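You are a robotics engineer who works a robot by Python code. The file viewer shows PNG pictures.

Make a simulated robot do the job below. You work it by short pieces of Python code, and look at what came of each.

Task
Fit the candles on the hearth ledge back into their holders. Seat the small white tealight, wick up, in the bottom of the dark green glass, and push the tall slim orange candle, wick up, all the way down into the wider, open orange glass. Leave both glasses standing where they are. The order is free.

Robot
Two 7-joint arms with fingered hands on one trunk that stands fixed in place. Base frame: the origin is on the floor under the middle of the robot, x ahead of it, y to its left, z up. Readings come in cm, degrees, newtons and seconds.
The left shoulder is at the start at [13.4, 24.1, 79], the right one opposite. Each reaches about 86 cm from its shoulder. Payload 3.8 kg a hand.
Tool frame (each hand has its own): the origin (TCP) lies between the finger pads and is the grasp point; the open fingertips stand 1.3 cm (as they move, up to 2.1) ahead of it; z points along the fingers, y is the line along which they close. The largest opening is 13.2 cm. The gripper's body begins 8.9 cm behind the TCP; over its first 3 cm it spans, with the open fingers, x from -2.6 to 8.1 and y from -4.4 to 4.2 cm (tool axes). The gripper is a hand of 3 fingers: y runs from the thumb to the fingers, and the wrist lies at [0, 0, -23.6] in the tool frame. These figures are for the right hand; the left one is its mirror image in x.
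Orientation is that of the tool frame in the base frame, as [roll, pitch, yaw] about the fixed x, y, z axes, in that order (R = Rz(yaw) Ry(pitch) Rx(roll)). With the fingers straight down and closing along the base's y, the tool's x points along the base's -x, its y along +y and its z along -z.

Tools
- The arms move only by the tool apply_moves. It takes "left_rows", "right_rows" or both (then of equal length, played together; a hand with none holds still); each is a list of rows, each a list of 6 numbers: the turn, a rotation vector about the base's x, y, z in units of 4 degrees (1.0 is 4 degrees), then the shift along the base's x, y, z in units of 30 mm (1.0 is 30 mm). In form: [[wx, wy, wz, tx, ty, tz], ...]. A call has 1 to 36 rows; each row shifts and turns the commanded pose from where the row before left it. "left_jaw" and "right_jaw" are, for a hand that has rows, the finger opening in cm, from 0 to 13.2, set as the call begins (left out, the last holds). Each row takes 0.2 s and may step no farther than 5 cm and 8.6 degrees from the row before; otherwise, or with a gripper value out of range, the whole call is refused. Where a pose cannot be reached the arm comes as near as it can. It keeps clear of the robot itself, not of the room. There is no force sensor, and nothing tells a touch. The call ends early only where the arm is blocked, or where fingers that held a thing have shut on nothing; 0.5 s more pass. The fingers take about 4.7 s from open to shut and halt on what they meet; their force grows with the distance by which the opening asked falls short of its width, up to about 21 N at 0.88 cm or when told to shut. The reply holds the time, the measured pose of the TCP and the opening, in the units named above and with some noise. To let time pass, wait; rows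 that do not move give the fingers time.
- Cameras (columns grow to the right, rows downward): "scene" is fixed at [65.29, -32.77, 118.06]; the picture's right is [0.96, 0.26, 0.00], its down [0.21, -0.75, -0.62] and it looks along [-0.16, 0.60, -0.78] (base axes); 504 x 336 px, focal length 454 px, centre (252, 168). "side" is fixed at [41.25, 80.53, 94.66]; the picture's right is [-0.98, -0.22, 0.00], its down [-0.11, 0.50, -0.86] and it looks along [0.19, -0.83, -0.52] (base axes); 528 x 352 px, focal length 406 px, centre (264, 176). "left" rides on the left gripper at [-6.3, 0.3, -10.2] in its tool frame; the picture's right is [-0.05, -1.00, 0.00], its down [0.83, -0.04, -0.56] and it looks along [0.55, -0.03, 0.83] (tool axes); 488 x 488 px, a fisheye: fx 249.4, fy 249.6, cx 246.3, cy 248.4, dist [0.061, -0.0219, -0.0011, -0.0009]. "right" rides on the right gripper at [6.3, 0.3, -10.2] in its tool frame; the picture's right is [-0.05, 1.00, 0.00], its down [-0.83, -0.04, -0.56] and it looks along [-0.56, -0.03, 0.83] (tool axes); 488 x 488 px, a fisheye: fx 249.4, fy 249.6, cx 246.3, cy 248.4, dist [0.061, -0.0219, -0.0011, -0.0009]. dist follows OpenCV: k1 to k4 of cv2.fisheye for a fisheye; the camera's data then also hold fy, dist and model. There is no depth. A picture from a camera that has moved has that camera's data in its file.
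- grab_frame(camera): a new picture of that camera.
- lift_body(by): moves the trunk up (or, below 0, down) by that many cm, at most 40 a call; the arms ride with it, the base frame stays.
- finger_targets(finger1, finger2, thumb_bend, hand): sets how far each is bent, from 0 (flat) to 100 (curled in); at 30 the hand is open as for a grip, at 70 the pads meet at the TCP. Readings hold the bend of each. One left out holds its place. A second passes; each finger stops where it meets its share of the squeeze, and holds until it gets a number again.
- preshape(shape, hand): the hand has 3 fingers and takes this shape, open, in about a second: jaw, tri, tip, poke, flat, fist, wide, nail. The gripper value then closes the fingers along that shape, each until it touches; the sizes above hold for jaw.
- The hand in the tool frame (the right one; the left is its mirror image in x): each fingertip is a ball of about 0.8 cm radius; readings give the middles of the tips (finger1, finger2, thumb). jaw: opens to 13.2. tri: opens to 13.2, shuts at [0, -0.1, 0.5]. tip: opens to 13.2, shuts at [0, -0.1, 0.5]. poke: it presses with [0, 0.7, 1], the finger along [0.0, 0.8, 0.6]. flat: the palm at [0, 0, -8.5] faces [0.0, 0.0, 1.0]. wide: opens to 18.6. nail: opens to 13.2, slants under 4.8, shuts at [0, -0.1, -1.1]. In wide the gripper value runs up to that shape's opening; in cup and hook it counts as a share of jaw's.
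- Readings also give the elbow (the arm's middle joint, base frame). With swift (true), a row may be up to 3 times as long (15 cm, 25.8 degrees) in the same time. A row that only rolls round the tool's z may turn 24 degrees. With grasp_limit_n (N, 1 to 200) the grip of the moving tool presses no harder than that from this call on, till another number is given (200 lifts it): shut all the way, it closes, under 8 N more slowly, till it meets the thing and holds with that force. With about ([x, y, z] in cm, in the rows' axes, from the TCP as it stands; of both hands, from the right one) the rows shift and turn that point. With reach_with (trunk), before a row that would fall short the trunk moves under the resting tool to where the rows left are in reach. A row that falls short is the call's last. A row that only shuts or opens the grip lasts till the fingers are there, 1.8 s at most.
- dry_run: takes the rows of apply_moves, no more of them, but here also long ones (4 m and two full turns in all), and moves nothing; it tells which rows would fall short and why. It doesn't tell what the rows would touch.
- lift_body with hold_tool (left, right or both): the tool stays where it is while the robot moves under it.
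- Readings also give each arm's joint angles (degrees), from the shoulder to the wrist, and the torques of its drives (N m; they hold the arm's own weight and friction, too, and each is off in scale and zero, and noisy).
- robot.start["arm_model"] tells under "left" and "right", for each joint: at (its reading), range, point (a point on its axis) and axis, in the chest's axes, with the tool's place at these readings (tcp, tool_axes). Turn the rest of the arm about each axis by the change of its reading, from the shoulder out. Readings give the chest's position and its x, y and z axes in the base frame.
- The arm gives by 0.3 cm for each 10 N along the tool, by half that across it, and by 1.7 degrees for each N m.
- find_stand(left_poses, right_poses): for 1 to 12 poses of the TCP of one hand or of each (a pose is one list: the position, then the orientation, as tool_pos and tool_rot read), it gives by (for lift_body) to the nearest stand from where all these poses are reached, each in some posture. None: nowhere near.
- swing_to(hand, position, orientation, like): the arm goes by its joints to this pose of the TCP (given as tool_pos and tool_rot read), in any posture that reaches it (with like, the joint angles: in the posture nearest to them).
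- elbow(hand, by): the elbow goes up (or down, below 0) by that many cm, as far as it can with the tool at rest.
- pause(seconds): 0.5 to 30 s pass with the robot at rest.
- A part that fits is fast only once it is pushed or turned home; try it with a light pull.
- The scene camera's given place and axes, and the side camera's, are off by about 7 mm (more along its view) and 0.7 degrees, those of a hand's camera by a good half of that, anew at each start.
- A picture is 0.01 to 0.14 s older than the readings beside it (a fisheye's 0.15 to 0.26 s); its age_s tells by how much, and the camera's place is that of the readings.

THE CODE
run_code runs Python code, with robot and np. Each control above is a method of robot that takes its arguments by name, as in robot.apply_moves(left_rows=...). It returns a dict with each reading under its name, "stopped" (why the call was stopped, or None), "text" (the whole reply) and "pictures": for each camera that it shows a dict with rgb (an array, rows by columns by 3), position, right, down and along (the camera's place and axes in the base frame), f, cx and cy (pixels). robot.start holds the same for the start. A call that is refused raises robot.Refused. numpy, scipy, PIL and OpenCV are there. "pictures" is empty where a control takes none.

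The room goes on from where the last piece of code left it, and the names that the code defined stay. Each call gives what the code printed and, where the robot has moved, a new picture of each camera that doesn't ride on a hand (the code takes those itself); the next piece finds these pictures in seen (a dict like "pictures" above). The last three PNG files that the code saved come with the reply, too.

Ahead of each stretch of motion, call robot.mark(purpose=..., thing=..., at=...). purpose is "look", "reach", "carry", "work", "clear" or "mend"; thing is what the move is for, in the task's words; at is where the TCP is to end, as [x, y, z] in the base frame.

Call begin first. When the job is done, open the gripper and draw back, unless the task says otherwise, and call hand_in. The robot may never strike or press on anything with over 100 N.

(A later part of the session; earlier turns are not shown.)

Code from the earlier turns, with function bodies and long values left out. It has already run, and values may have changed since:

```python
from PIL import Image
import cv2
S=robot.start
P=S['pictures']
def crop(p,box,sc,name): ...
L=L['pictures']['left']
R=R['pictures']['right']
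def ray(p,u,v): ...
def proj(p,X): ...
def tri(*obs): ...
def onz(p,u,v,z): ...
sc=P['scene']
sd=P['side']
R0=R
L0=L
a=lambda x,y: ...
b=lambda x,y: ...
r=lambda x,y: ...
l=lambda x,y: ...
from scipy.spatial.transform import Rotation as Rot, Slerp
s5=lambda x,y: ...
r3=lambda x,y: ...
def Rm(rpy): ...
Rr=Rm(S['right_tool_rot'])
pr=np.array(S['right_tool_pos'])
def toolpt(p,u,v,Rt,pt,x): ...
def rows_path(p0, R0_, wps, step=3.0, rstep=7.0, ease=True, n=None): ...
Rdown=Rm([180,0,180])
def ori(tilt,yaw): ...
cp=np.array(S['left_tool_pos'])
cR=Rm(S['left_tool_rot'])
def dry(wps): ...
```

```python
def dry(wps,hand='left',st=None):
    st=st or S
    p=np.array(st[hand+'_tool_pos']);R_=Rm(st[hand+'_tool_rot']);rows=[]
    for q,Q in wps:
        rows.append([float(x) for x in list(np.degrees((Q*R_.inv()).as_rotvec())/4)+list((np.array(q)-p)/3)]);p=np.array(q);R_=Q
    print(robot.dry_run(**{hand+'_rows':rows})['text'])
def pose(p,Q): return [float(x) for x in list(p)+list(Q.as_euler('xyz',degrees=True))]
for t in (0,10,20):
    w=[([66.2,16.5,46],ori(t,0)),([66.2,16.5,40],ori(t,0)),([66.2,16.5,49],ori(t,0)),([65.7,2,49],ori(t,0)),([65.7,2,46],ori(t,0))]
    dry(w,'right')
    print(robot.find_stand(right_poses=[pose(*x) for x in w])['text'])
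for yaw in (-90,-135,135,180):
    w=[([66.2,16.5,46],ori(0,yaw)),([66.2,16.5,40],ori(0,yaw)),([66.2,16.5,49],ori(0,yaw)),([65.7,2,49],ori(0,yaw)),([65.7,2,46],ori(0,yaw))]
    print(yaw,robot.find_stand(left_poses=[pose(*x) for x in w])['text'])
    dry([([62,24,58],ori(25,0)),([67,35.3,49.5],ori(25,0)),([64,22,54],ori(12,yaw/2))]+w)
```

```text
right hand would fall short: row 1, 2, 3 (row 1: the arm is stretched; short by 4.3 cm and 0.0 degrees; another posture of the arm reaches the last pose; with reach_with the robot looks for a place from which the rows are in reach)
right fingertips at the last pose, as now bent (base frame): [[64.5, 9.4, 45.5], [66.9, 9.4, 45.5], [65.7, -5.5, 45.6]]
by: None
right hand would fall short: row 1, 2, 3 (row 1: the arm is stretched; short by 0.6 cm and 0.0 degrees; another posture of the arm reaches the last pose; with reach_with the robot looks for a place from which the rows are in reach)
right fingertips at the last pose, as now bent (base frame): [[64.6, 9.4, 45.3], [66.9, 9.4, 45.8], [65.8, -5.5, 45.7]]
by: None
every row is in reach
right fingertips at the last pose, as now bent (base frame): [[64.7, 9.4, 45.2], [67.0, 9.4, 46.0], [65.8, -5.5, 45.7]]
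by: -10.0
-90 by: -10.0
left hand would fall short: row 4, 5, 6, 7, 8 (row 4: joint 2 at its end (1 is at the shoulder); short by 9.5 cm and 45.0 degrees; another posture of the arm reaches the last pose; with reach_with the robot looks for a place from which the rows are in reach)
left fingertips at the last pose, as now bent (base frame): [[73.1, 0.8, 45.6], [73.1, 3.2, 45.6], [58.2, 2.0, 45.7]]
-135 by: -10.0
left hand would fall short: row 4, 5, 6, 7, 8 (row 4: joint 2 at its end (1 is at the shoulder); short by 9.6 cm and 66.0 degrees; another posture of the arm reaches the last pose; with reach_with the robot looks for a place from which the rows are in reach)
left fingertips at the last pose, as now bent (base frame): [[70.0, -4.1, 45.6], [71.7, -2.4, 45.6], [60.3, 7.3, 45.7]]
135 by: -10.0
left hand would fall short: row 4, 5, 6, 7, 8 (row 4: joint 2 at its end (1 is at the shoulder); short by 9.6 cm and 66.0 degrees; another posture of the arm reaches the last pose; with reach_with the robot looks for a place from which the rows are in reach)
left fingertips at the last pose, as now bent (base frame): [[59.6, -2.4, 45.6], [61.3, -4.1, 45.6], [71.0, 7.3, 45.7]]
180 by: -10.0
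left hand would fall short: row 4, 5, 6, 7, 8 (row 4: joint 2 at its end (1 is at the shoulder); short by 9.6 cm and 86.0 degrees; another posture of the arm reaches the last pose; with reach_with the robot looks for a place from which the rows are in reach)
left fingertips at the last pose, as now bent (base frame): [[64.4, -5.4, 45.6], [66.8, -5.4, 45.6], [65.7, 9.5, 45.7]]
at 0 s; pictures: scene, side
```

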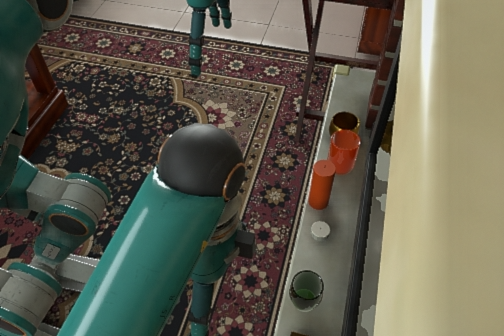

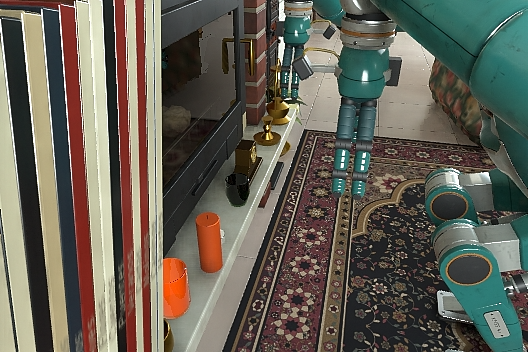

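```python
def ori2(tilt,yaw): return Rot.from_euler('z',yaw,degrees=True)*Rot.from_euler('y',-tilt,degrees=True)*Rdown
for t in (6,8,10,12):
  for yaw in (35,):
    w=[([65,15,46],ori2(t,yaw)),([66.2,16.7,40],ori2(t,yaw)),([66.2,16.7,49],ori2(t,yaw)),([65.7,2,49],ori2(t,yaw)),([65.7,2,46],ori2(t,yaw))]
    print(t,yaw);dry(w,'right')
    print(robot.find_stand(right_poses=[pose(*x) for x in w])['text'])
for t in (25,30,35):
    dry([([62,24,58],ori(t,0)),([64.2,24.2,49],ori(t,0)),([64.2,24.2,60],ori(t,0)),([67,35.3,60],ori(t,0)),([67,35.3,49.5],ori(t,0)),([55,36,60],ori(t,0))])
# stove door plane
for uv in [(353,300),(357,300),(360,300),(369,152),(375,152),(385,90),(398,45)]:
    print(uv,[onz(sc,*uv,z) for z in (37.4,47,54,70)])
crop(sc,(335,130,400,336),7,'a.png')
crop(sd,(160,0,290,240),6,'b.png')
crop(R0,(100,240,488,400),5,'c.png')
```

```text
6 35
right hand would fall short: row 2, 3 (row 2: the arm is stretched; short by 4.6 cm and 0.0 degrees; another posture of the arm reaches the last pose; with reach_with the robot looks for a place from which the rows are in reach)
right fingertips at the last pose, as now bent (base frame): [[60.5, 7.4, 45.4], [62.5, 8.8, 45.7], [70.0, -4.1, 45.7]]
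by: None
8 35
right hand would fall short: row 2, 3 (row 2: the arm is stretched; short by 3.0 cm and 0.0 degrees; another posture of the arm reaches the last pose; with reach_with the robot looks for a place from which the rows are in reach)
right fingertips at the last pose, as now bent (base frame): [[60.5, 7.5, 45.4], [62.5, 8.8, 45.7], [70.0, -4.1, 45.7]]
by: None
10 35
right hand would fall short: row 2 (row 2: the arm is stretched; short by 1.5 cm and 0.0 degrees; another posture of the arm reaches the last pose; with reach_with the robot looks for a place from which the rows are in reach)
right fingertips at the last pose, as now bent (base frame): [[60.5, 7.5, 45.3], [62.5, 8.8, 45.8], [70.0, -4.1, 45.7]]
by: None
12 35
every row is in reach
right fingertips at the last pose, as now bent (base frame): [[60.6, 7.5, 45.3], [62.5, 8.8, 45.8], [70.1, -4.1, 45.7]]
by: -10.0
every row is in reach
left fingertips at the last pose, as now bent (base frame): [[56.3, 43.4, 60.1], [54.1, 43.4, 59.1], [55.1, 28.5, 59.7]]
every row is in reach
left fingertips at the last pose, as now bent (base frame): [[56.2, 43.4, 60.2], [54.2, 43.4, 59.0], [55.1, 28.5, 59.7]]
every row is in reach
left fingertips at the last pose, as now bent (base frame): [[56.2, 43.4, 60.3], [54.3, 43.4, 59.0], [55.2, 28.5, 59.8]]
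(353, 300) [array([74.53,  4.2 , 37.4 ]), array([73.43, -0.2 , 47.  ]), array([72.63, -3.41, 54.  ]), array([ 70.8 , -10.74,  70.  ])]
(357, 300) [array([75.24,  4.39, 37.4 ]), array([ 7.406e+01, -3.000e-02,  4.700e+01]), array([73.19, -3.26, 54.  ]), array([ 71.22, -10.63,  70.  ])]
(360, 300) [array([75.78,  4.54, 37.4 ]), array([74.53,  0.1 , 47.  ]), array([73.62, -3.14, 54.  ]), array([ 71.54, -10.54,  70.  ])]
(369, 152) [array([73.52, 41.14, 37.4 ]), array([72.54, 32.35, 47.  ]), array([71.83, 25.93, 54.  ]), array([70.19, 11.27, 70.  ])]
(375, 152) [array([74.87, 41.51, 37.4 ]), array([73.73, 32.67, 47.  ]), array([72.9 , 26.22, 54.  ]), array([71.  , 11.49, 70.  ])]
(385, 90) [array([75.27, 63.87, 37.4 ]), array([74.09, 52.37, 47.  ]), array([73.22, 43.98, 54.  ]), array([71.24, 24.81, 70.  ])]
(398, 45) [array([77.24, 84.43, 37.4 ]), array([75.82, 70.48, 47.  ]), array([74.78, 60.31, 54.  ]), array([72.41, 37.06, 70.  ])]
at 0 s; pictures: scene, side, a.png, b.png, c.png
```

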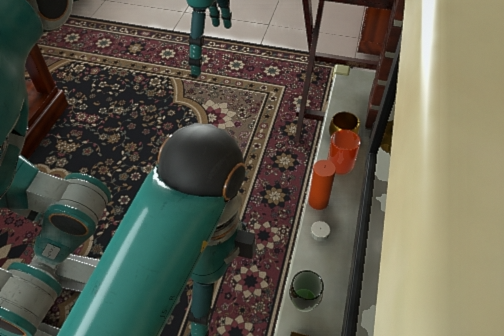

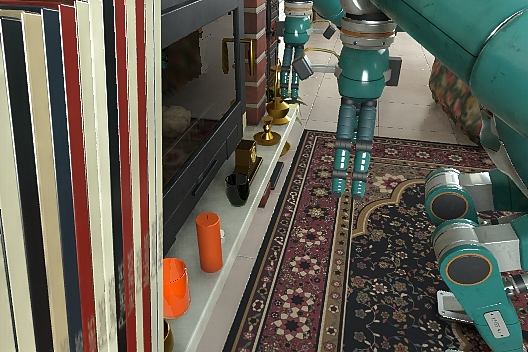

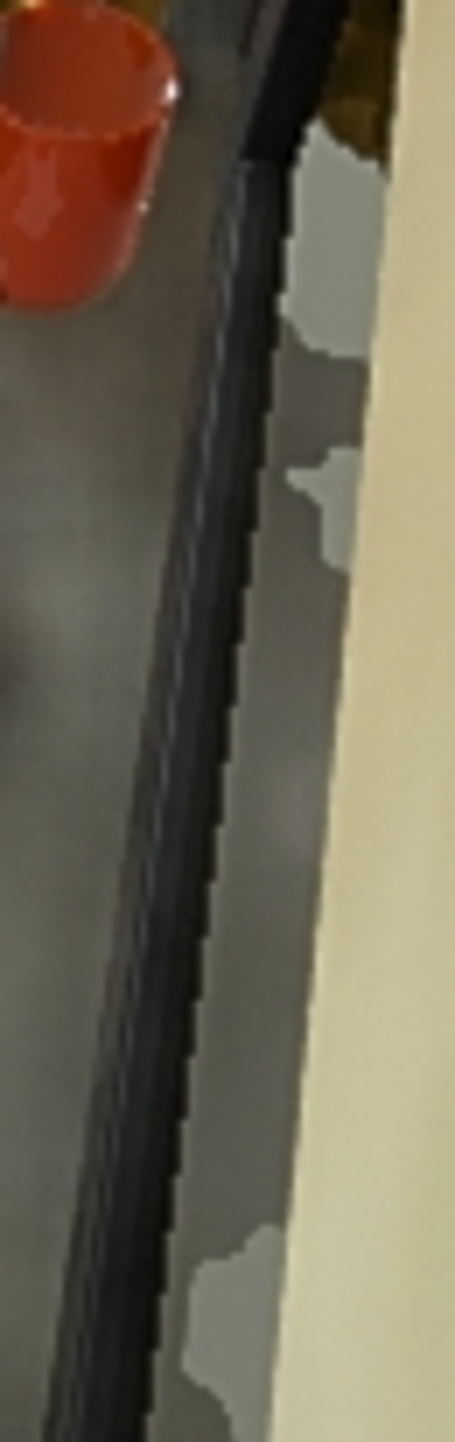

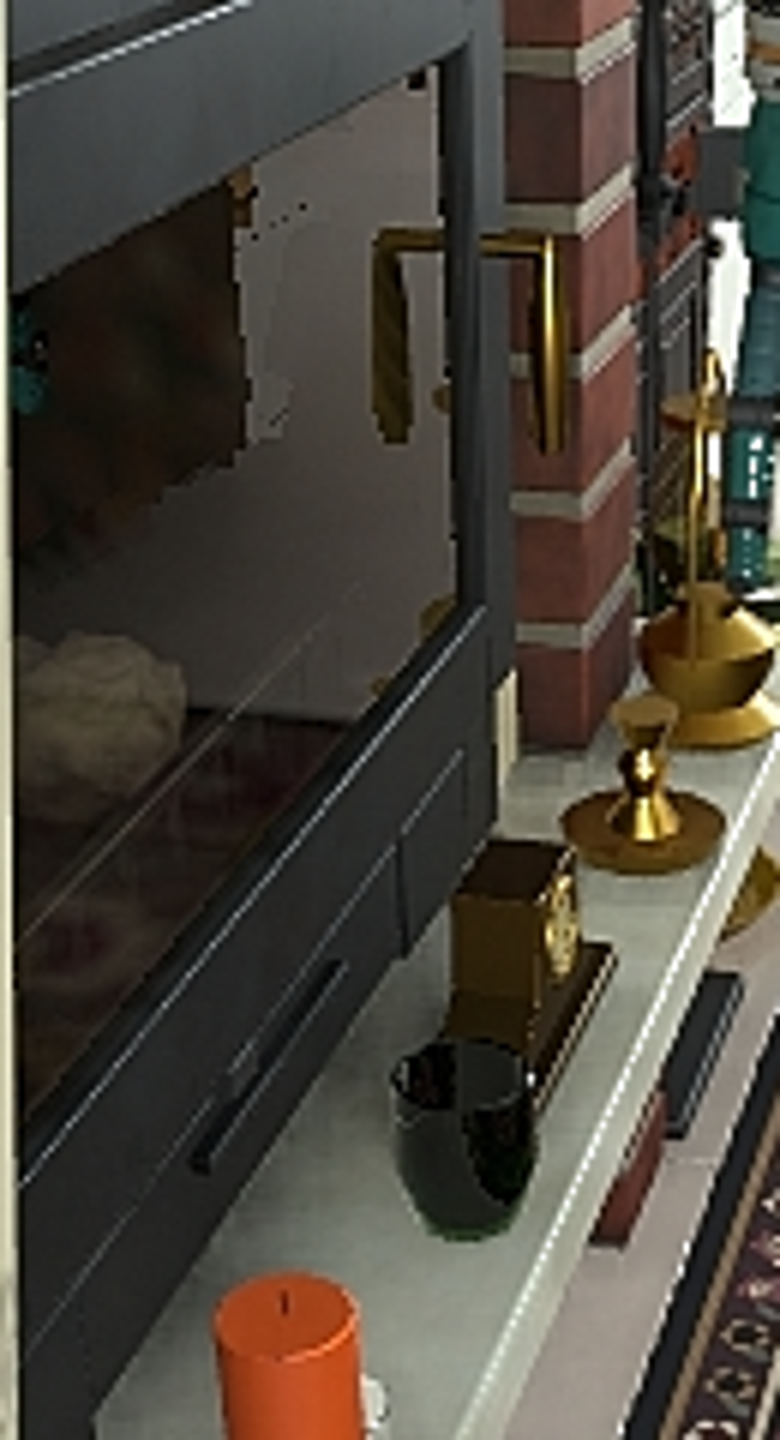

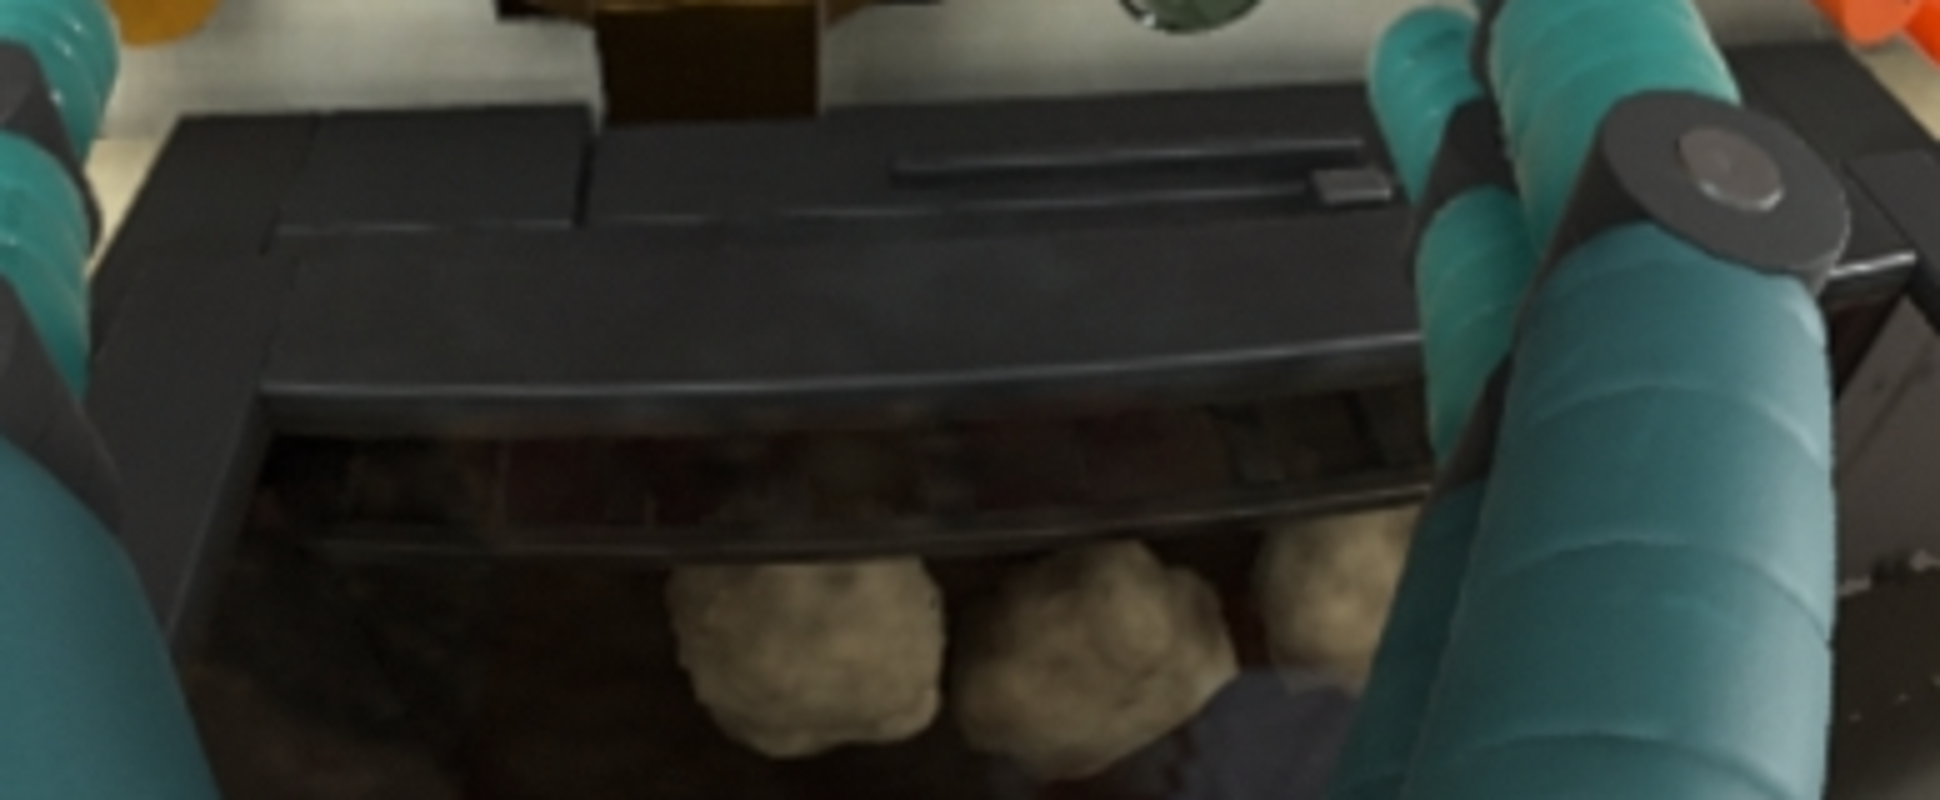

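```python
cmd={'left':[np.array(S['left_tool_pos']),Rdown],'right':[np.array(S['right_tool_pos']),Rdown]}
last=S
def show(o,hand):
    print(o['stopped'],'t',o['clock'],o[hand+'_tool_pos'],o[hand+'_tool_rot'],'gap',o[hand+'_finger_gap'],o[hand+'_bend'],o[hand+'_fingertips'],'\n',o[hand+'_joint angles'],o[hand+'_joint torques'],'elbow',o[hand+'_elbow'],'chest',o['chest position'])
def go(hand,wps,jaw=None,step=3.0,rstep=7.0,n=None,**kw):
    global last
    rows,pp,rr=rows_path(cmd[hand][0],cmd[hand][1],wps,step,rstep,n=n)
    k={hand+'_rows':rows}
    if jaw is not None:k[hand+'_jaw']=jaw
    o=robot.apply_moves(**k,**kw);last=o
    cmd[hand]=[np.array(wps[-1][0],float),wps[-1][1]]
    if o['stopped']: cmd[hand]=[np.array(o[hand+'_tool_pos']),Rm(o[hand+'_tool_rot'])];print(o['text'])
    show(o,hand);return o
def grab(c): return robot.grab_frame(camera=c)['pictures'][c]
robot.mark(purpose='reach',thing='tall slim orange candle',at=[64.1,24.2,49.0])
o=go('left',[([60.5,24.5,57],ori(25,0))],jaw=7.5)
print(o['text'])
L1=grab('left');o1=o
crop(L1,(0,0,488,488),3,'a.png')
```

```text
None t 2.5 [60.32, 24.54, 57.03] [179.9, 24.7, -179.8] gap 7.39 [48.0, 48.0, 48.0] [[-1.23, 4.45, 0.47], [1.21, 4.54, 0.56], [0.03, -4.6, 0.37]] 
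 [-12.8, 139.7, 43.5, 113.4, -99.6, 46.8, -17.5] [9.25, 0.93, 5.03, -1.57, -0.6, -0.26, 0.05] elbow [33.47, 43.99, 93.43] chest [10.34, 0.06, 80.85]
clock: 2.5
left_tool_pos: [60.32, 24.54, 57.03]
left_tool_rot: [179.9, 24.7, -179.8]
left_finger_gap: 7.39
left_shape: jaw
left_bend: [48.0, 48.0, 48.0]
left_fingertips: [[-1.23, 4.45, 0.47], [1.21, 4.54, 0.56], [0.03, -4.6, 0.37]]
left_joint angles: [-12.8, 139.7, 43.5, 113.4, -99.6, 46.8, -17.5]
left_joint torques: [9.25, 0.93, 5.03, -1.57, -0.6, -0.26, 0.05]
left_elbow: [33.47, 43.99, 93.43]
right_tool_pos: [55.12, -9.83, 64.58]
right_tool_rot: [-180.0, -0.1, -180.0]
right_finger_gap: 13.16
right_shape: jaw
right_bend: [30.0, 30.0, 30.0]
right_fingertips: [[1.2, 7.39, 0.52], [-1.11, 7.4, 0.57], [0.0, -7.53, 0.42]]
right_joint angles: [114.1, 51.0, -44.1, 103.5, 85.1, -115.2, -15.7]
right_joint torques: [15.0, 4.11, 6.32, 1.24, 0.21, -0.11, -0.09]
right_elbow: [44.88, -35.11, 76.06]
left joints allow a turn about the tool's z of: [150.0, -190.0]
trunk travel left (down, up): [-11.0, 37.1]
chest position: [10.34, 0.06, 80.85]
chest axes: [[0.7205, 0.0, -0.6935], [0.0, 1.0, 0.0], [0.6935, 0.0, 0.7205]]
at 2 s; pictures: scene, side, a.png
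```

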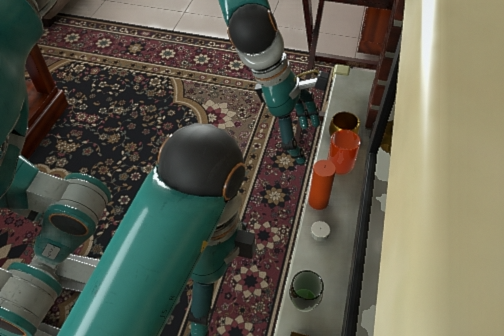

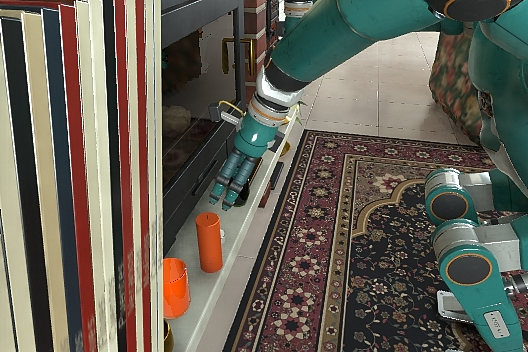

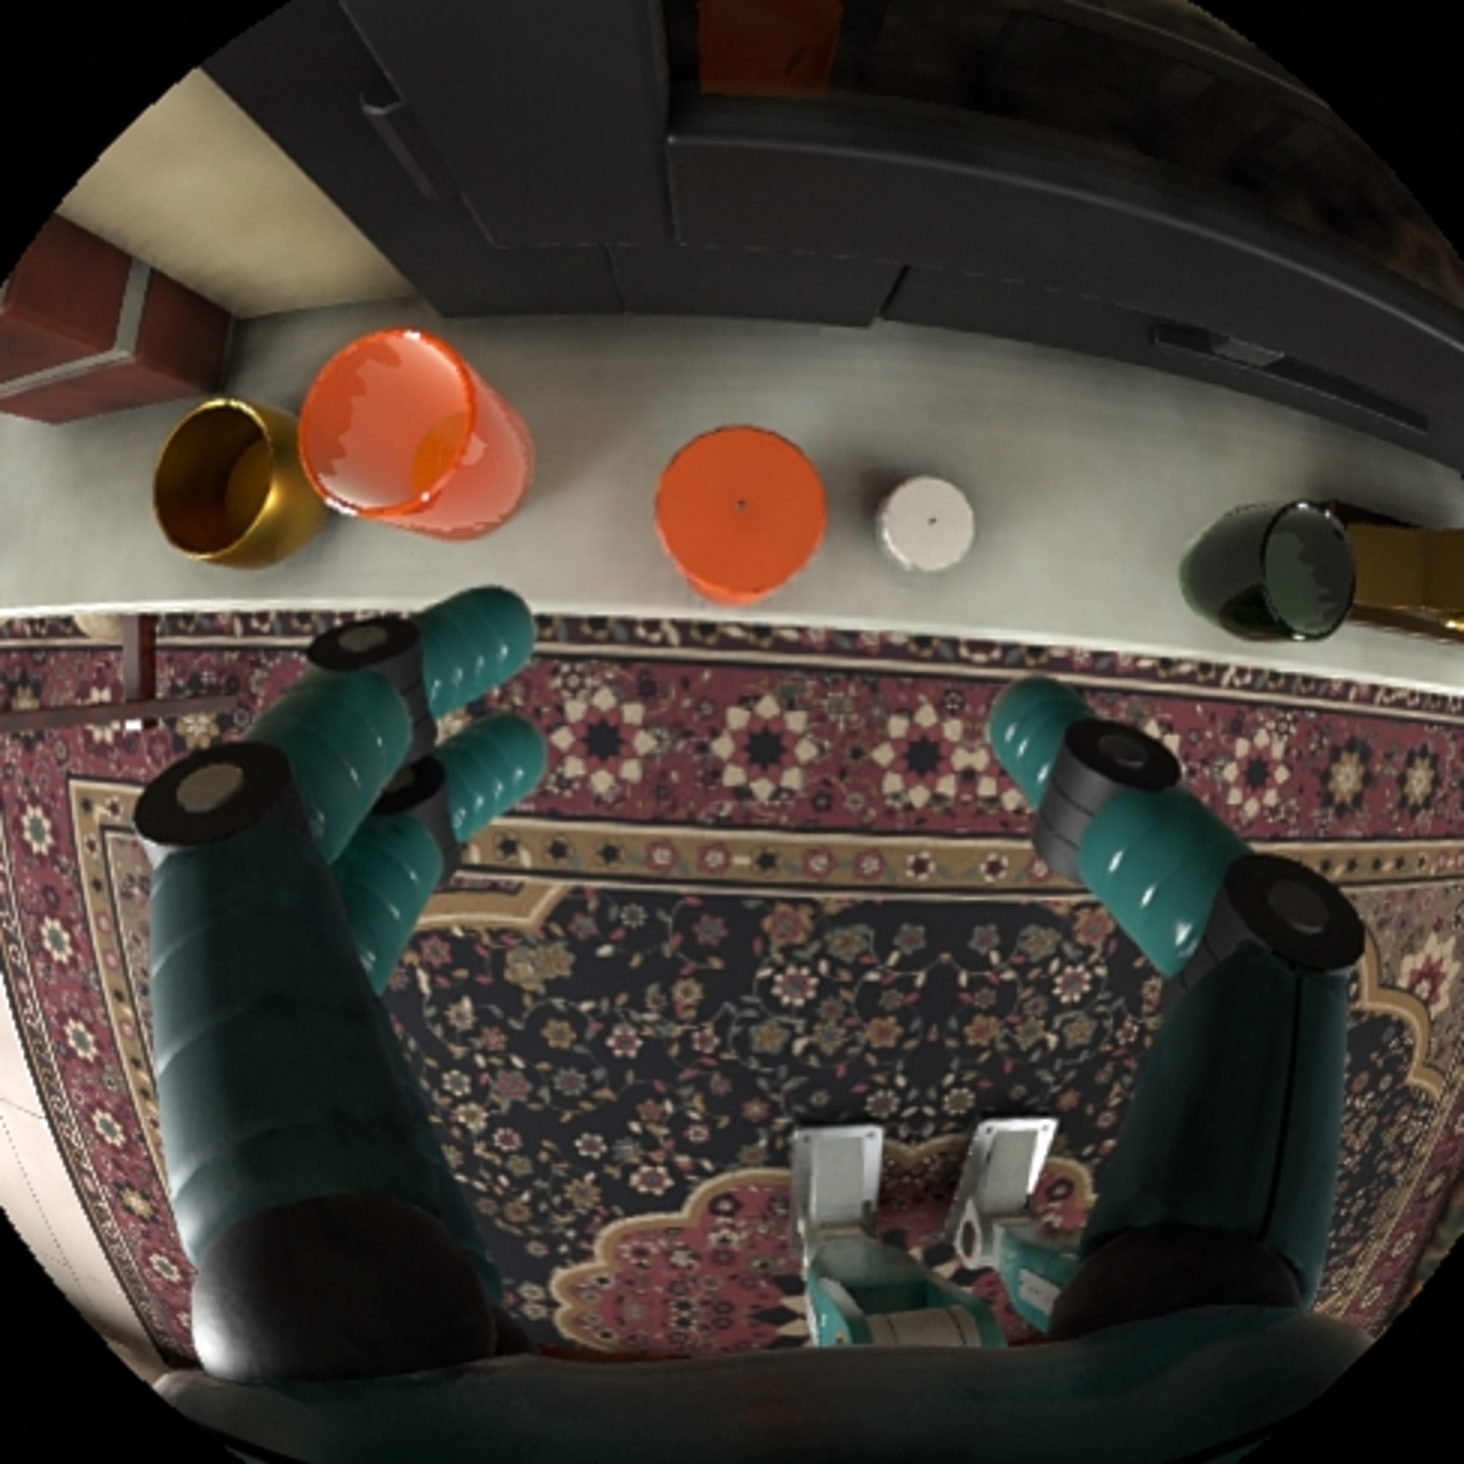

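```python
from PIL import ImageDraw
sc1=seen['scene'];sd1=seen['side']
def tips(o,h): return Rm(o[h+'_tool_rot']).apply(np.array(o[h+'_fingertips']))+np.array(o[h+'_tool_pos'])
def circ(c,r,n=48):
    t=np.linspace(0,2*np.pi,n);return np.array(c)+r*np.stack([np.cos(t),np.sin(t),0*t],1)
def ball(p,c,r=0.8,n=32):
    d=c-p['position'];d/=np.linalg.norm(d);u=np.cross(d,[1,0.1,0]);u/=np.linalg.norm(u);v=np.cross(d,u)
    t=np.linspace(0,2*np.pi,n);return c+r*(np.outer(np.cos(t),u)+np.outer(np.sin(t),v))
def over(p,box,s,name,curves,gain=1.0):
    im=Image.fromarray(np.clip(np.asarray(p['rgb'])*gain,0,255).astype(np.uint8)).crop(box);im=im.resize((im.width*s,im.height*s),Image.BICUBIC);d=ImageDraw.Draw(im)
    for c in curves:
        for u,v in (proj(p,c)-box[:2])*s: d.ellipse([u-1.2,v-1.2,u+1.2,v+1.2],fill=(255,255,0))
    im.save(name)
T1=tips(o1,'left')
objs=[circ([64.55,24.2,49],2.14),circ([67.4,35.35,46.1],3.17),circ([66.2,16.5,39.1],1.92),circ([65.7,1.8,44.1],2.78)]
over(L1,(90,100,380,290),6,'a.png',objs+[ball(L1,t) for t in T1])
over(sc1,(270,90,370,250),8,'b.png',objs+[ball(sc1,t) for t in T1],1.4)
over(sd1,(155,165,265,325),8,'c.png',objs+[ball(sd1,t) for t in T1],1.2)
```

```text
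at 2 s; pictures: a.png, b.png, c.png
```

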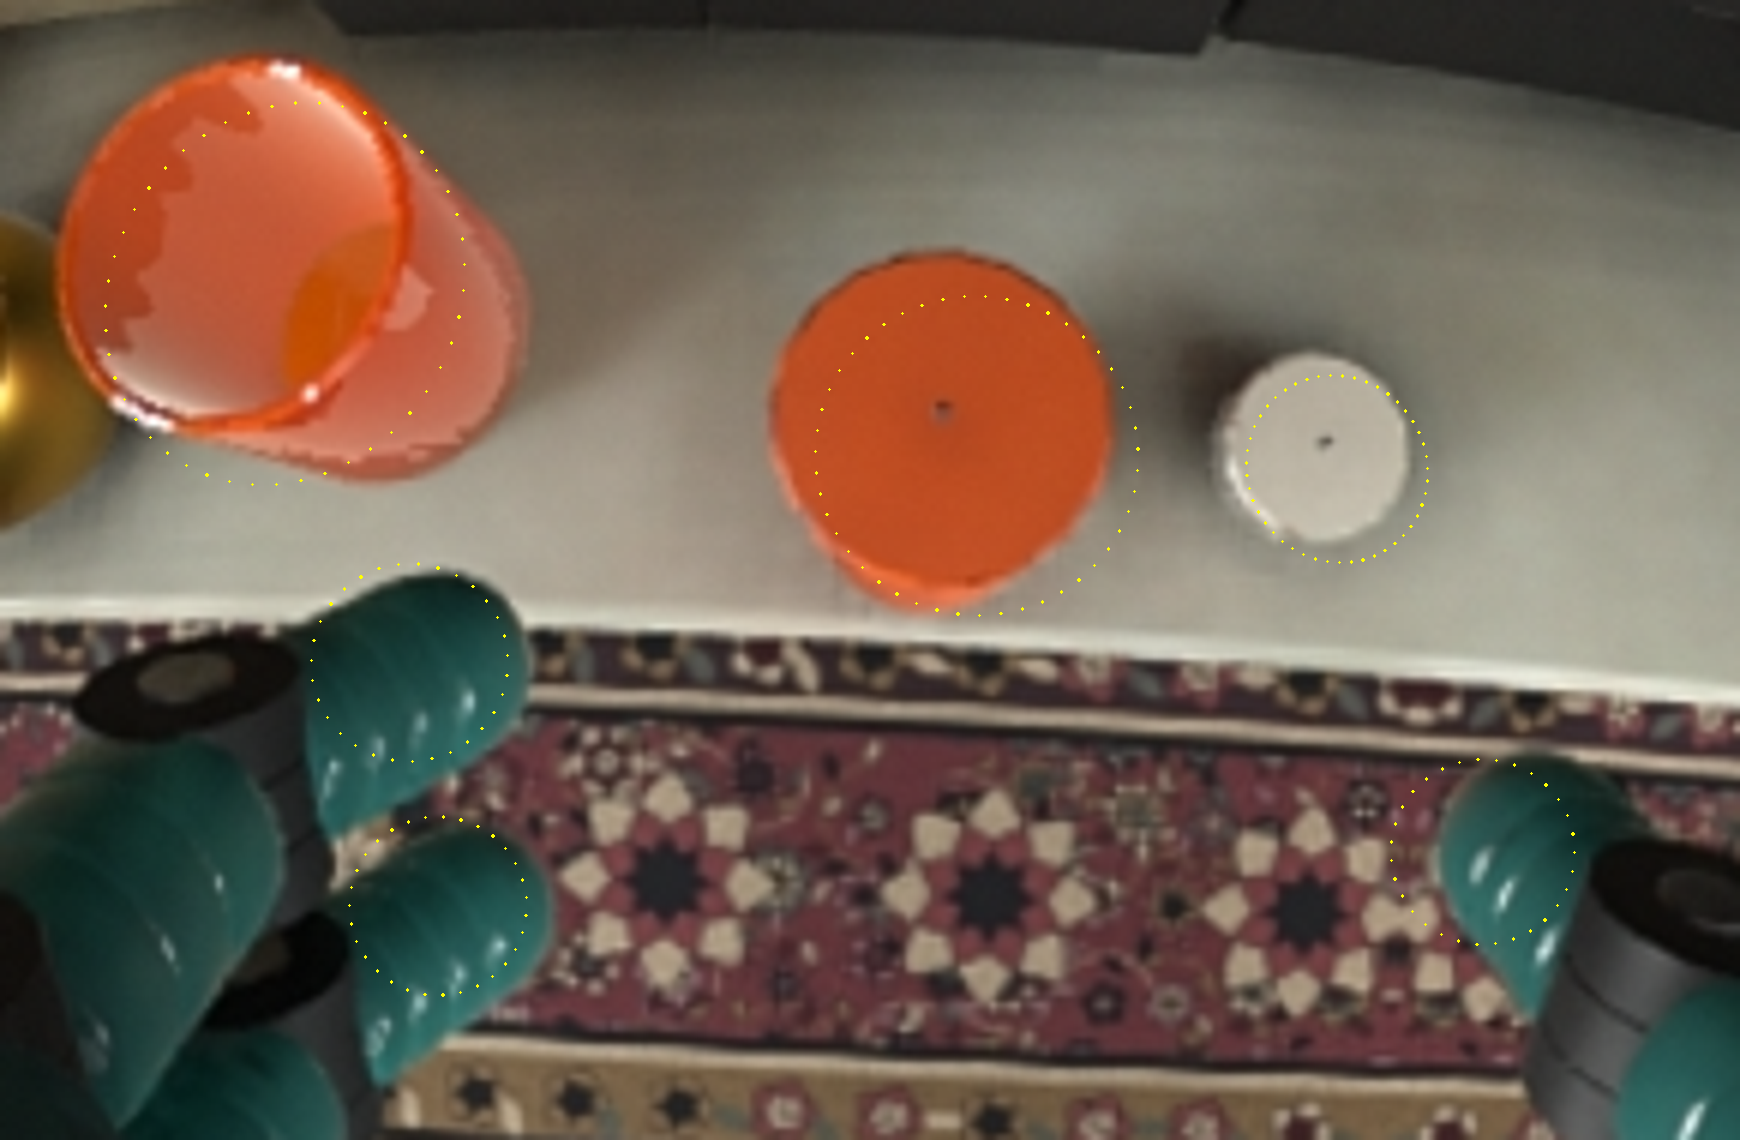

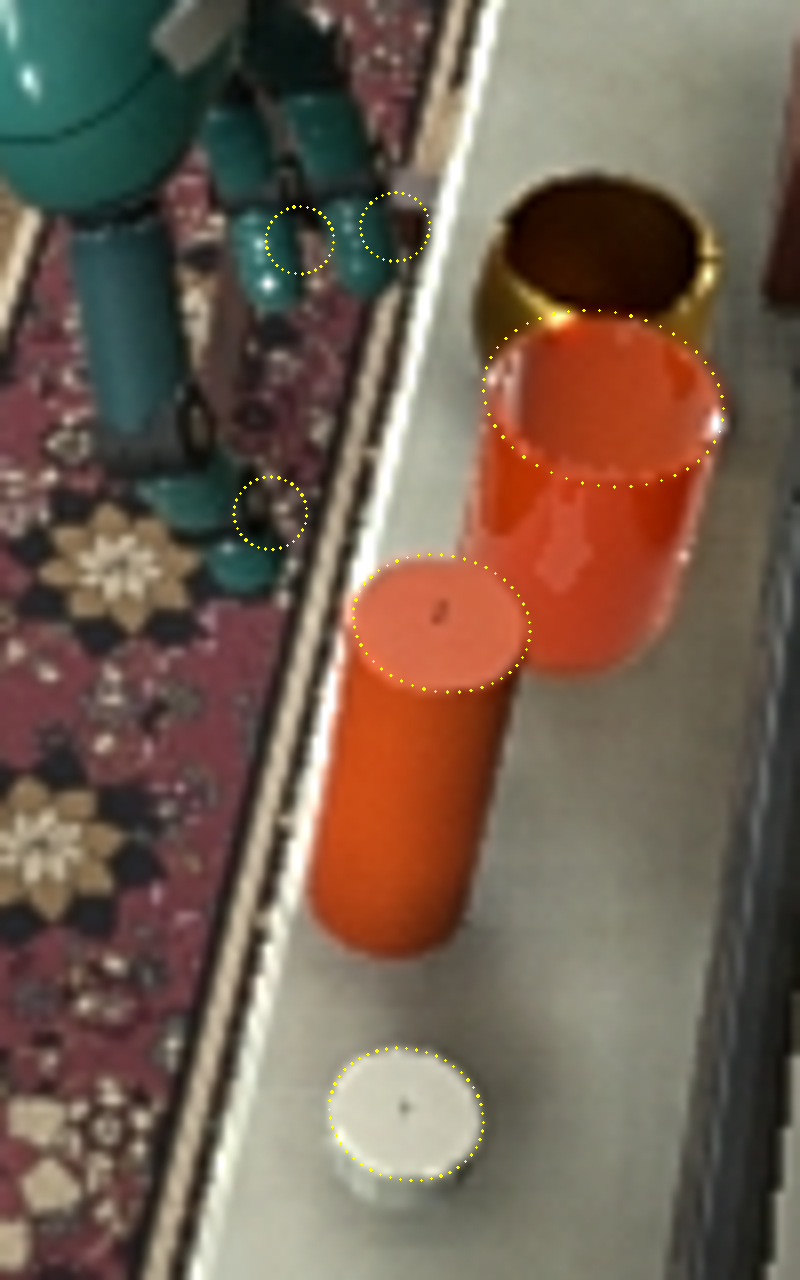

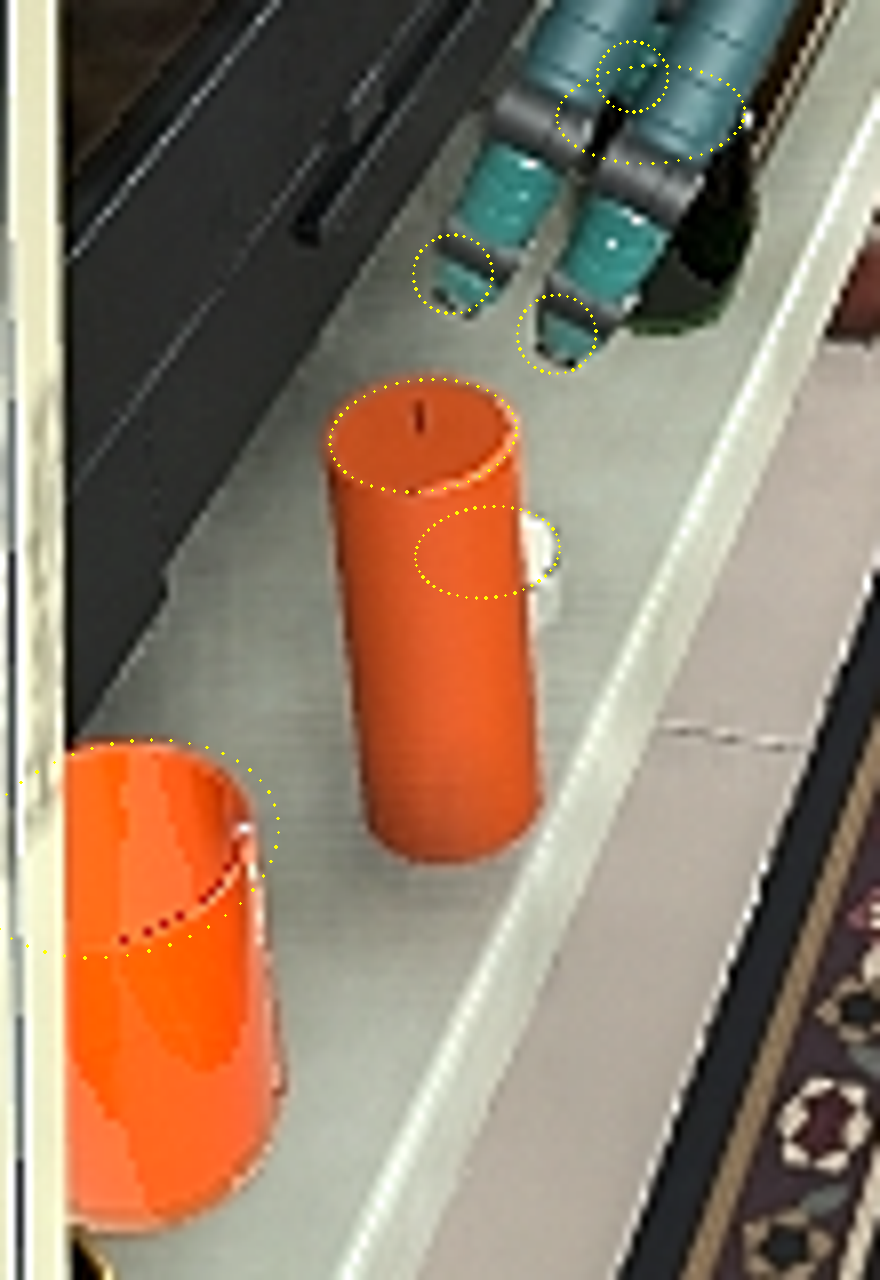

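```python
from scipy.optimize import least_squares
views={'sc':(sc,'scene'),'sd':(sd,'side'),'L0':(L0,'left'),'L1':(L1,'left'),'R0':(R0,'right')}
res=0.2;gx=np.arange(-10,72,res);gy=np.arange(-60,90,res)
GX,GY=np.meshgrid(gx,gy);G=np.stack([GX.ravel(),GY.ravel(),np.full(GX.size,0.5)],1)
def warp(p):
    uv=(proj(p,G)-0.5).astype(np.float32).reshape(*GX.shape,2)
    g=cv2.cvtColor(np.asarray(p['rgb']).astype(np.uint8),cv2.COLOR_RGB2GRAY).astype(np.float32)
    w=cv2.remap(g,uv[...,0],uv[...,1],cv2.INTER_CUBIC,borderValue=0)
    return cv2.GaussianBlur(w,(0,0),1.2)-cv2.GaussianBlur(w,(0,0),8)
W={k:warp(v[0]) for k,v in views.items()}
def match(k1,k2):
    out=[];h=22;s=18
    for i in range(45,GX.shape[0]-45,35):
        for j in range(45,GX.shape[1]-45,35):
            t=W[k1][i-h:i+h+1,j-h:j+h+1]
            if min(t[:h,:h].std(),t[h:,h:].std(),t[:h,h:].std(),t[h:,:h].std())<5: continue
            m=cv2.matchTemplate(W[k2][i-h-s:i+h+s+1,j-h-s:j+h+s+1],t,cv2.TM_CCOEFF_NORMED)
            y,x=np.unravel_index(m.argmax(),m.shape)
            if m.max()<0.85 or min(x,y)==0 or max(x,y)==2*s: continue
            dx=x-s+0.5*(m[y,x-1]-m[y,x+1])/(m[y,x-1]-2*m[y,x]+m[y,x+1]);dy=y-s+0.5*(m[y-1,x]-m[y+1,x])/(m[y-1,x]-2*m[y,x]+m[y+1,x])
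            out.append((proj(views[k1][0],[gx[j],gy[i],.5])[0],proj(views[k2][0],[gx[j]+dx*res,gy[i]+dy*res,.5])[0]))
    return np.array(out)
import itertools
M={}
for k1,k2 in itertools.combinations(views,2):
    m=match(k1,k2);print(k1,k2,len(m),end='; ')
    if len(m)>2:M[k1,k2]=m
def camR(p): return np.stack([p['right'],p['down'],p['along']],1)
def cdirs(p,uv): return np.array([ray(p,*q)[1] for q in uv])@camR(p)
def fix(p,c):
    q=dict(p);Rc=camR(p);q['position']=p['position']+Rc@c[:3];Rn=Rc@Rot.from_rotvec(np.radians(c[3:])).as_matrix()
    q['right'],q['down'],q['along']=Rn.T;return q
def px(pts,off,s): return np.array(pts,float)/s+off
E=[] # view, circle name, pixels
E+=[('L1','cand',px([(940,250),(1112,420),(770,415),(1062,300),(822,298),(1060,538),(945,586)],(90,100),6))]
E+=[('L1','orim',px([(260,56),(58,275),(413,215),(210,436),(115,130),(368,340),(370,105),(95,385)],(90,100),6))]
E+=[('L1','tea',px([(1315,352),(1410,450),(1320,542),(1230,447),(1382,380),(1382,516)],(90,100),6))]
E+=[('L1','grim',px([(1303,501),(1356,575),(1305,641),(1260,570)],(0,0),3))]
E+=[('sc','cand',px([(220,493),(121,562),(319,570),(225,641)],(300,105),9))]
E+=[('sc','candb',px([(172,944),(105,920),(235,918)],(300,105),9))]
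E+=[('sc','orim',px([(405,219),(277,305),(547,322),(415,408)],(300,105),9))]
E+=[('sc','tea',px([(185,1043),(100,1112),(272,1122),(188,1192)],(300,105),9))]
E+=[('sc','grim',px([(380,143),(163,340),(615,370),(405,562),(232,197),(552,215)],(280,260),14))]
E+=[('sd','cand',px([(425,374),(323,440),(521,428),(420,494)],(155,165),8))]
E+=[('sd','candb',px([(445,864),(390,850),(520,838)],(155,165),8))]
E+=[('sd','orim',px([(130,740),(256,822),(125,948),(215,765),(210,908)],(155,165),8))]
E+=[('sd','grim',px([(465,1038),(390,1078),(533,1072),(460,1114)],(160,0),6))]
E+=[('R0','grim',px([(365,303),(483,395),(335,537),(224,440)],(290,170),7))]
E+=[('R0','cand',px([(1345,378),(1285,550),(1252,500),(1290,410),(1352,505)],(290,170),7))]
def tipsN(o,h,y):
    sx=-1 if h=='left' else 1
    return Rm(o[h+'_tool_rot']).apply(np.array([[1.2*sx,y,.52],[-1.2*sx,y,.52],[0,-y-.08,.4]]))+np.array(o[h+'_tool_pos'])
T1=tipsN(o1,'left',4.5);TL=tipsN(S,'left',7.4);TR=tipsN(S,'right',7.4)
B=[] # view, ball centre, edge pixels
B+=[('L1',T1[0],px([(440,570),(528,660),(503,595),(500,735)],(90,100),6)),('L1',T1[1],px([(470,822),(552,905),(528,846),(527,968)],(90,100),6)),('L1',T1[2],px([(1535,756),(1438,855),(1466,785),(1455,905)],(90,100),6))]
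B+=[('sc',T1[0],px([(365,297),(398,262),(334,265)],(270,90),8)),('sc',T1[1],px([(270,311),(303,275),(238,280)],(270,90),8)),('sc',T1[2],px([(243,595),(279,558),(207,562)],(270,90),8))]
B+=[('sd',T1[0],px([(465,317),(430,280),(440,303)],(155,165),8)),('sd',T1[1],px([(570,371),(536,333),(545,358)],(155,165),8))]
B+=[('R0',TR[0],px([(750,218),(655,320),(685,248)],(290,170),7)),('R0',TR[1],px([(680,498),(587,590),(612,528)],(290,170),7)),('R0',TR[2],px([(325,700),(371,745),(358,714)],(0,0),3))]
cams=['scene','side','left','right'];cn=['cand','orim','tea','grim']
c0={'cand':[64.8,24.5,49.5,2.15],'orim':[68,35.8,46.5,3.15],'tea':[66.5,16.8,39.5,1.9],'grim':[66,2,44.5,2.78]}
def BA(verbose=True):
    hv=[k for k in views if views[k][1] in('left','right')]
    Ed=[(v,n,cdirs(views[v][0],u)) for v,n,u in E];Bd=[(v,c,cdirs(views[v][0],u)) for v,c,u in B]
    Md=[(k1,k2,cdirs(views[k1][0],m[:,0]),cdirs(views[k2][0],m[:,1])) for (k1,k2),m in M.items()]
    x0=np.r_[np.zeros(24),np.concatenate([c0[n] for n in cn]),37.8,0.5,np.zeros(6*len(hv))]
    def f(x,parts=False):
        C={n:x[6*i:6*i+6] for i,n in enumerate(cams)};O={n:x[24+4*i:28+4*i] for i,n in enumerate(cn)}
        O['candb']=np.r_[O['cand'][:2],x[40],O['cand'][3]];H={k:x[42+6*i:48+6*i] for i,k in enumerate(hv)}
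        V={k:fix(v[0],C[v[1]]+H.get(k,0)) for k,v in views.items()}
        out=[]
        for n in cams: out.append((n,C[n]/(np.array([.5,.5,.8,.5,.5,.5]) if n in('scene','side') else np.array([.25,.25,.4,.3,.3,.3]))))
        for k in hv: out.append((k,H[k]/np.array([.04,.04,.04,.08,.08,.08])))
        for v,n,d in Ed:
            p=V[v];d=d@camR(p).T;t=(O[n][2]-p['position'][2])/d[:,2];X=p['position']+d*t[:,None]
            out.append((v+n,(np.linalg.norm(X[:,:2]-O[n][:2],axis=1)-O[n][3])/(t/p['f']*0.6)))
        for v,c,d in Bd:
            p=V[v];d=d@camR(p).T;w=c-p['position']
            out.append((v+'ball',(np.linalg.norm(np.cross(d,w),axis=1)-0.8)/(np.linalg.norm(w)/p['f']*0.7+0.04)))
        for k1,k2,d1,d2 in Md:
            Xs=[]
            for p,d in((V[k1],d1),(V[k2],d2)):
                d=d@camR(p).T;Xs.append(p['position']+d*((x[41]-p['position'][2])/d[:,2])[:,None])
            out.append((k1+k2,((Xs[0]-Xs[1])[:,:2]/0.2).ravel()))
        if parts:return out,C,O,V
        return np.concatenate([o[1] for o in out])
    s=least_squares(f,x0,loss='soft_l1');out,C,O,V=f(s.x,True)
    if verbose: print([(n,round(float(np.sqrt((r_**2).mean())),2)) for n,r_ in out])
    for k in C:print(k,C[k].round(2))
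    for k in O:print(k,O[k].round(2))
    print('rug z',s.x[41]);return C,O,V
C,O,V=BA()
```

```text
sc sd 0; sc L0 28; sc L1 8; sc R0 17; sd L0 73; sd L1 26; sd R0 59; L0 L1 86; L0 R0 115; L1 R0 49; [('scene', 0.68), ('side', 0.68), ('left', 0.66), ('right', 0.77), ('L0', 0.52), ('L1', 0.6), ('R0', 0.09), ('L1cand', 0.24), ('L1orim', 0.49), ('L1tea', 0.37), ('L1grim', 0.53), ('sccand', 0.69), ('sccandb', 0.36), ('scorim', 0.76), ('sctea', 0.39), ('scgrim', 0.42), ('sdcand', 0.91), ('sdcandb', 0.21), ('sdorim', 0.39), ('sdgrim', 0.6), ('R0grim', 0.7), ('R0cand', 0.86), ('L1ball', 0.67), ('L1ball', 0.32), ('L1ball', 0.43), ('scball', 0.25), ('scball', 0.14), ('scball', 0.79), ('sdball', 0.53), ('sdball', 0.42), ('R0ball', 0.84), ('R0ball', 0.42), ('R0ball', 0.51), ('scL0', 0.18), ('scL1', 0.18), ('scR0', 0.16), ('sdL0', 0.49), ('sdL1', 0.17), ('sdR0', 0.16), ('L0L1', 0.56), ('L0R0', 0.09), ('L1R0', 0.13)]
scene [ 0.25 -0.16 -0.06  0.51  0.22  0.54]
side [ 0.32 -0.11 -0.64 -0.06 -0.59 -0.23]
left [-0.33 -0.05  0.33 -0.03  0.11 -0.03]
right [-0.19 -0.25  0.53  0.15 -0.03 -0.01]
cand [64.84 24.99 49.47  2.18]
orim [67.96 36.21 46.53  3.09]
tea [66.44 17.35 39.54  1.88]
grim [66.05  2.58 44.52  2.77]
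candb [64.84 24.99 38.03  2.18]
rug z 0.21749415214373996
at 2 s; pictures: none, as the robot has not moved
```

```python
Q=ori(25,0)
dry([([64.63,24.92,48.55],Q),([64.63,24.92,56],Q),([67.75,36.15,59],Q),([67.75,36.15,48.8],Q),([62,36.15,58],Q),([52,38,62],Q)],'left',last)
o=go('left',[([64.0,24.9,52.5],Q),([64.78,24.9,48.55],Q)],jaw=6.2,step=2.0)
L2=grab('left');o2=o
p=fix(L2,C['left'])
objs=[circ(O[n][:3],O[n][3]) for n in cn]
over(p,(40,80,400,330),5,'a.png',objs+[ball(p,t) for t in tips(o,'left')])
```

```text
every row is in reach
left fingertips at the last pose, as now bent (base frame): [[53.4, 42.5, 62.1], [51.3, 42.5, 61.0], [52.3, 33.4, 61.6]]
None t 4.2 [64.95, 24.91, 48.53] [179.9, 24.8, -179.7] gap 6.09 [51.0, 51.0, 52.0] [[-1.26, 3.91, 0.43], [1.23, 3.94, 0.49], [-0.03, -3.99, 0.39]] 
 [-37.9, 145.1, 57.7, 98.3, -108.1, 42.4, -18.7] [10.26, -1.98, 4.98, -1.46, -0.57, -0.23, 0.03] elbow [37.31, 42.42, 87.0] chest [10.34, 0.06, 80.84]
at 4 s; pictures: scene, side, a.png
```

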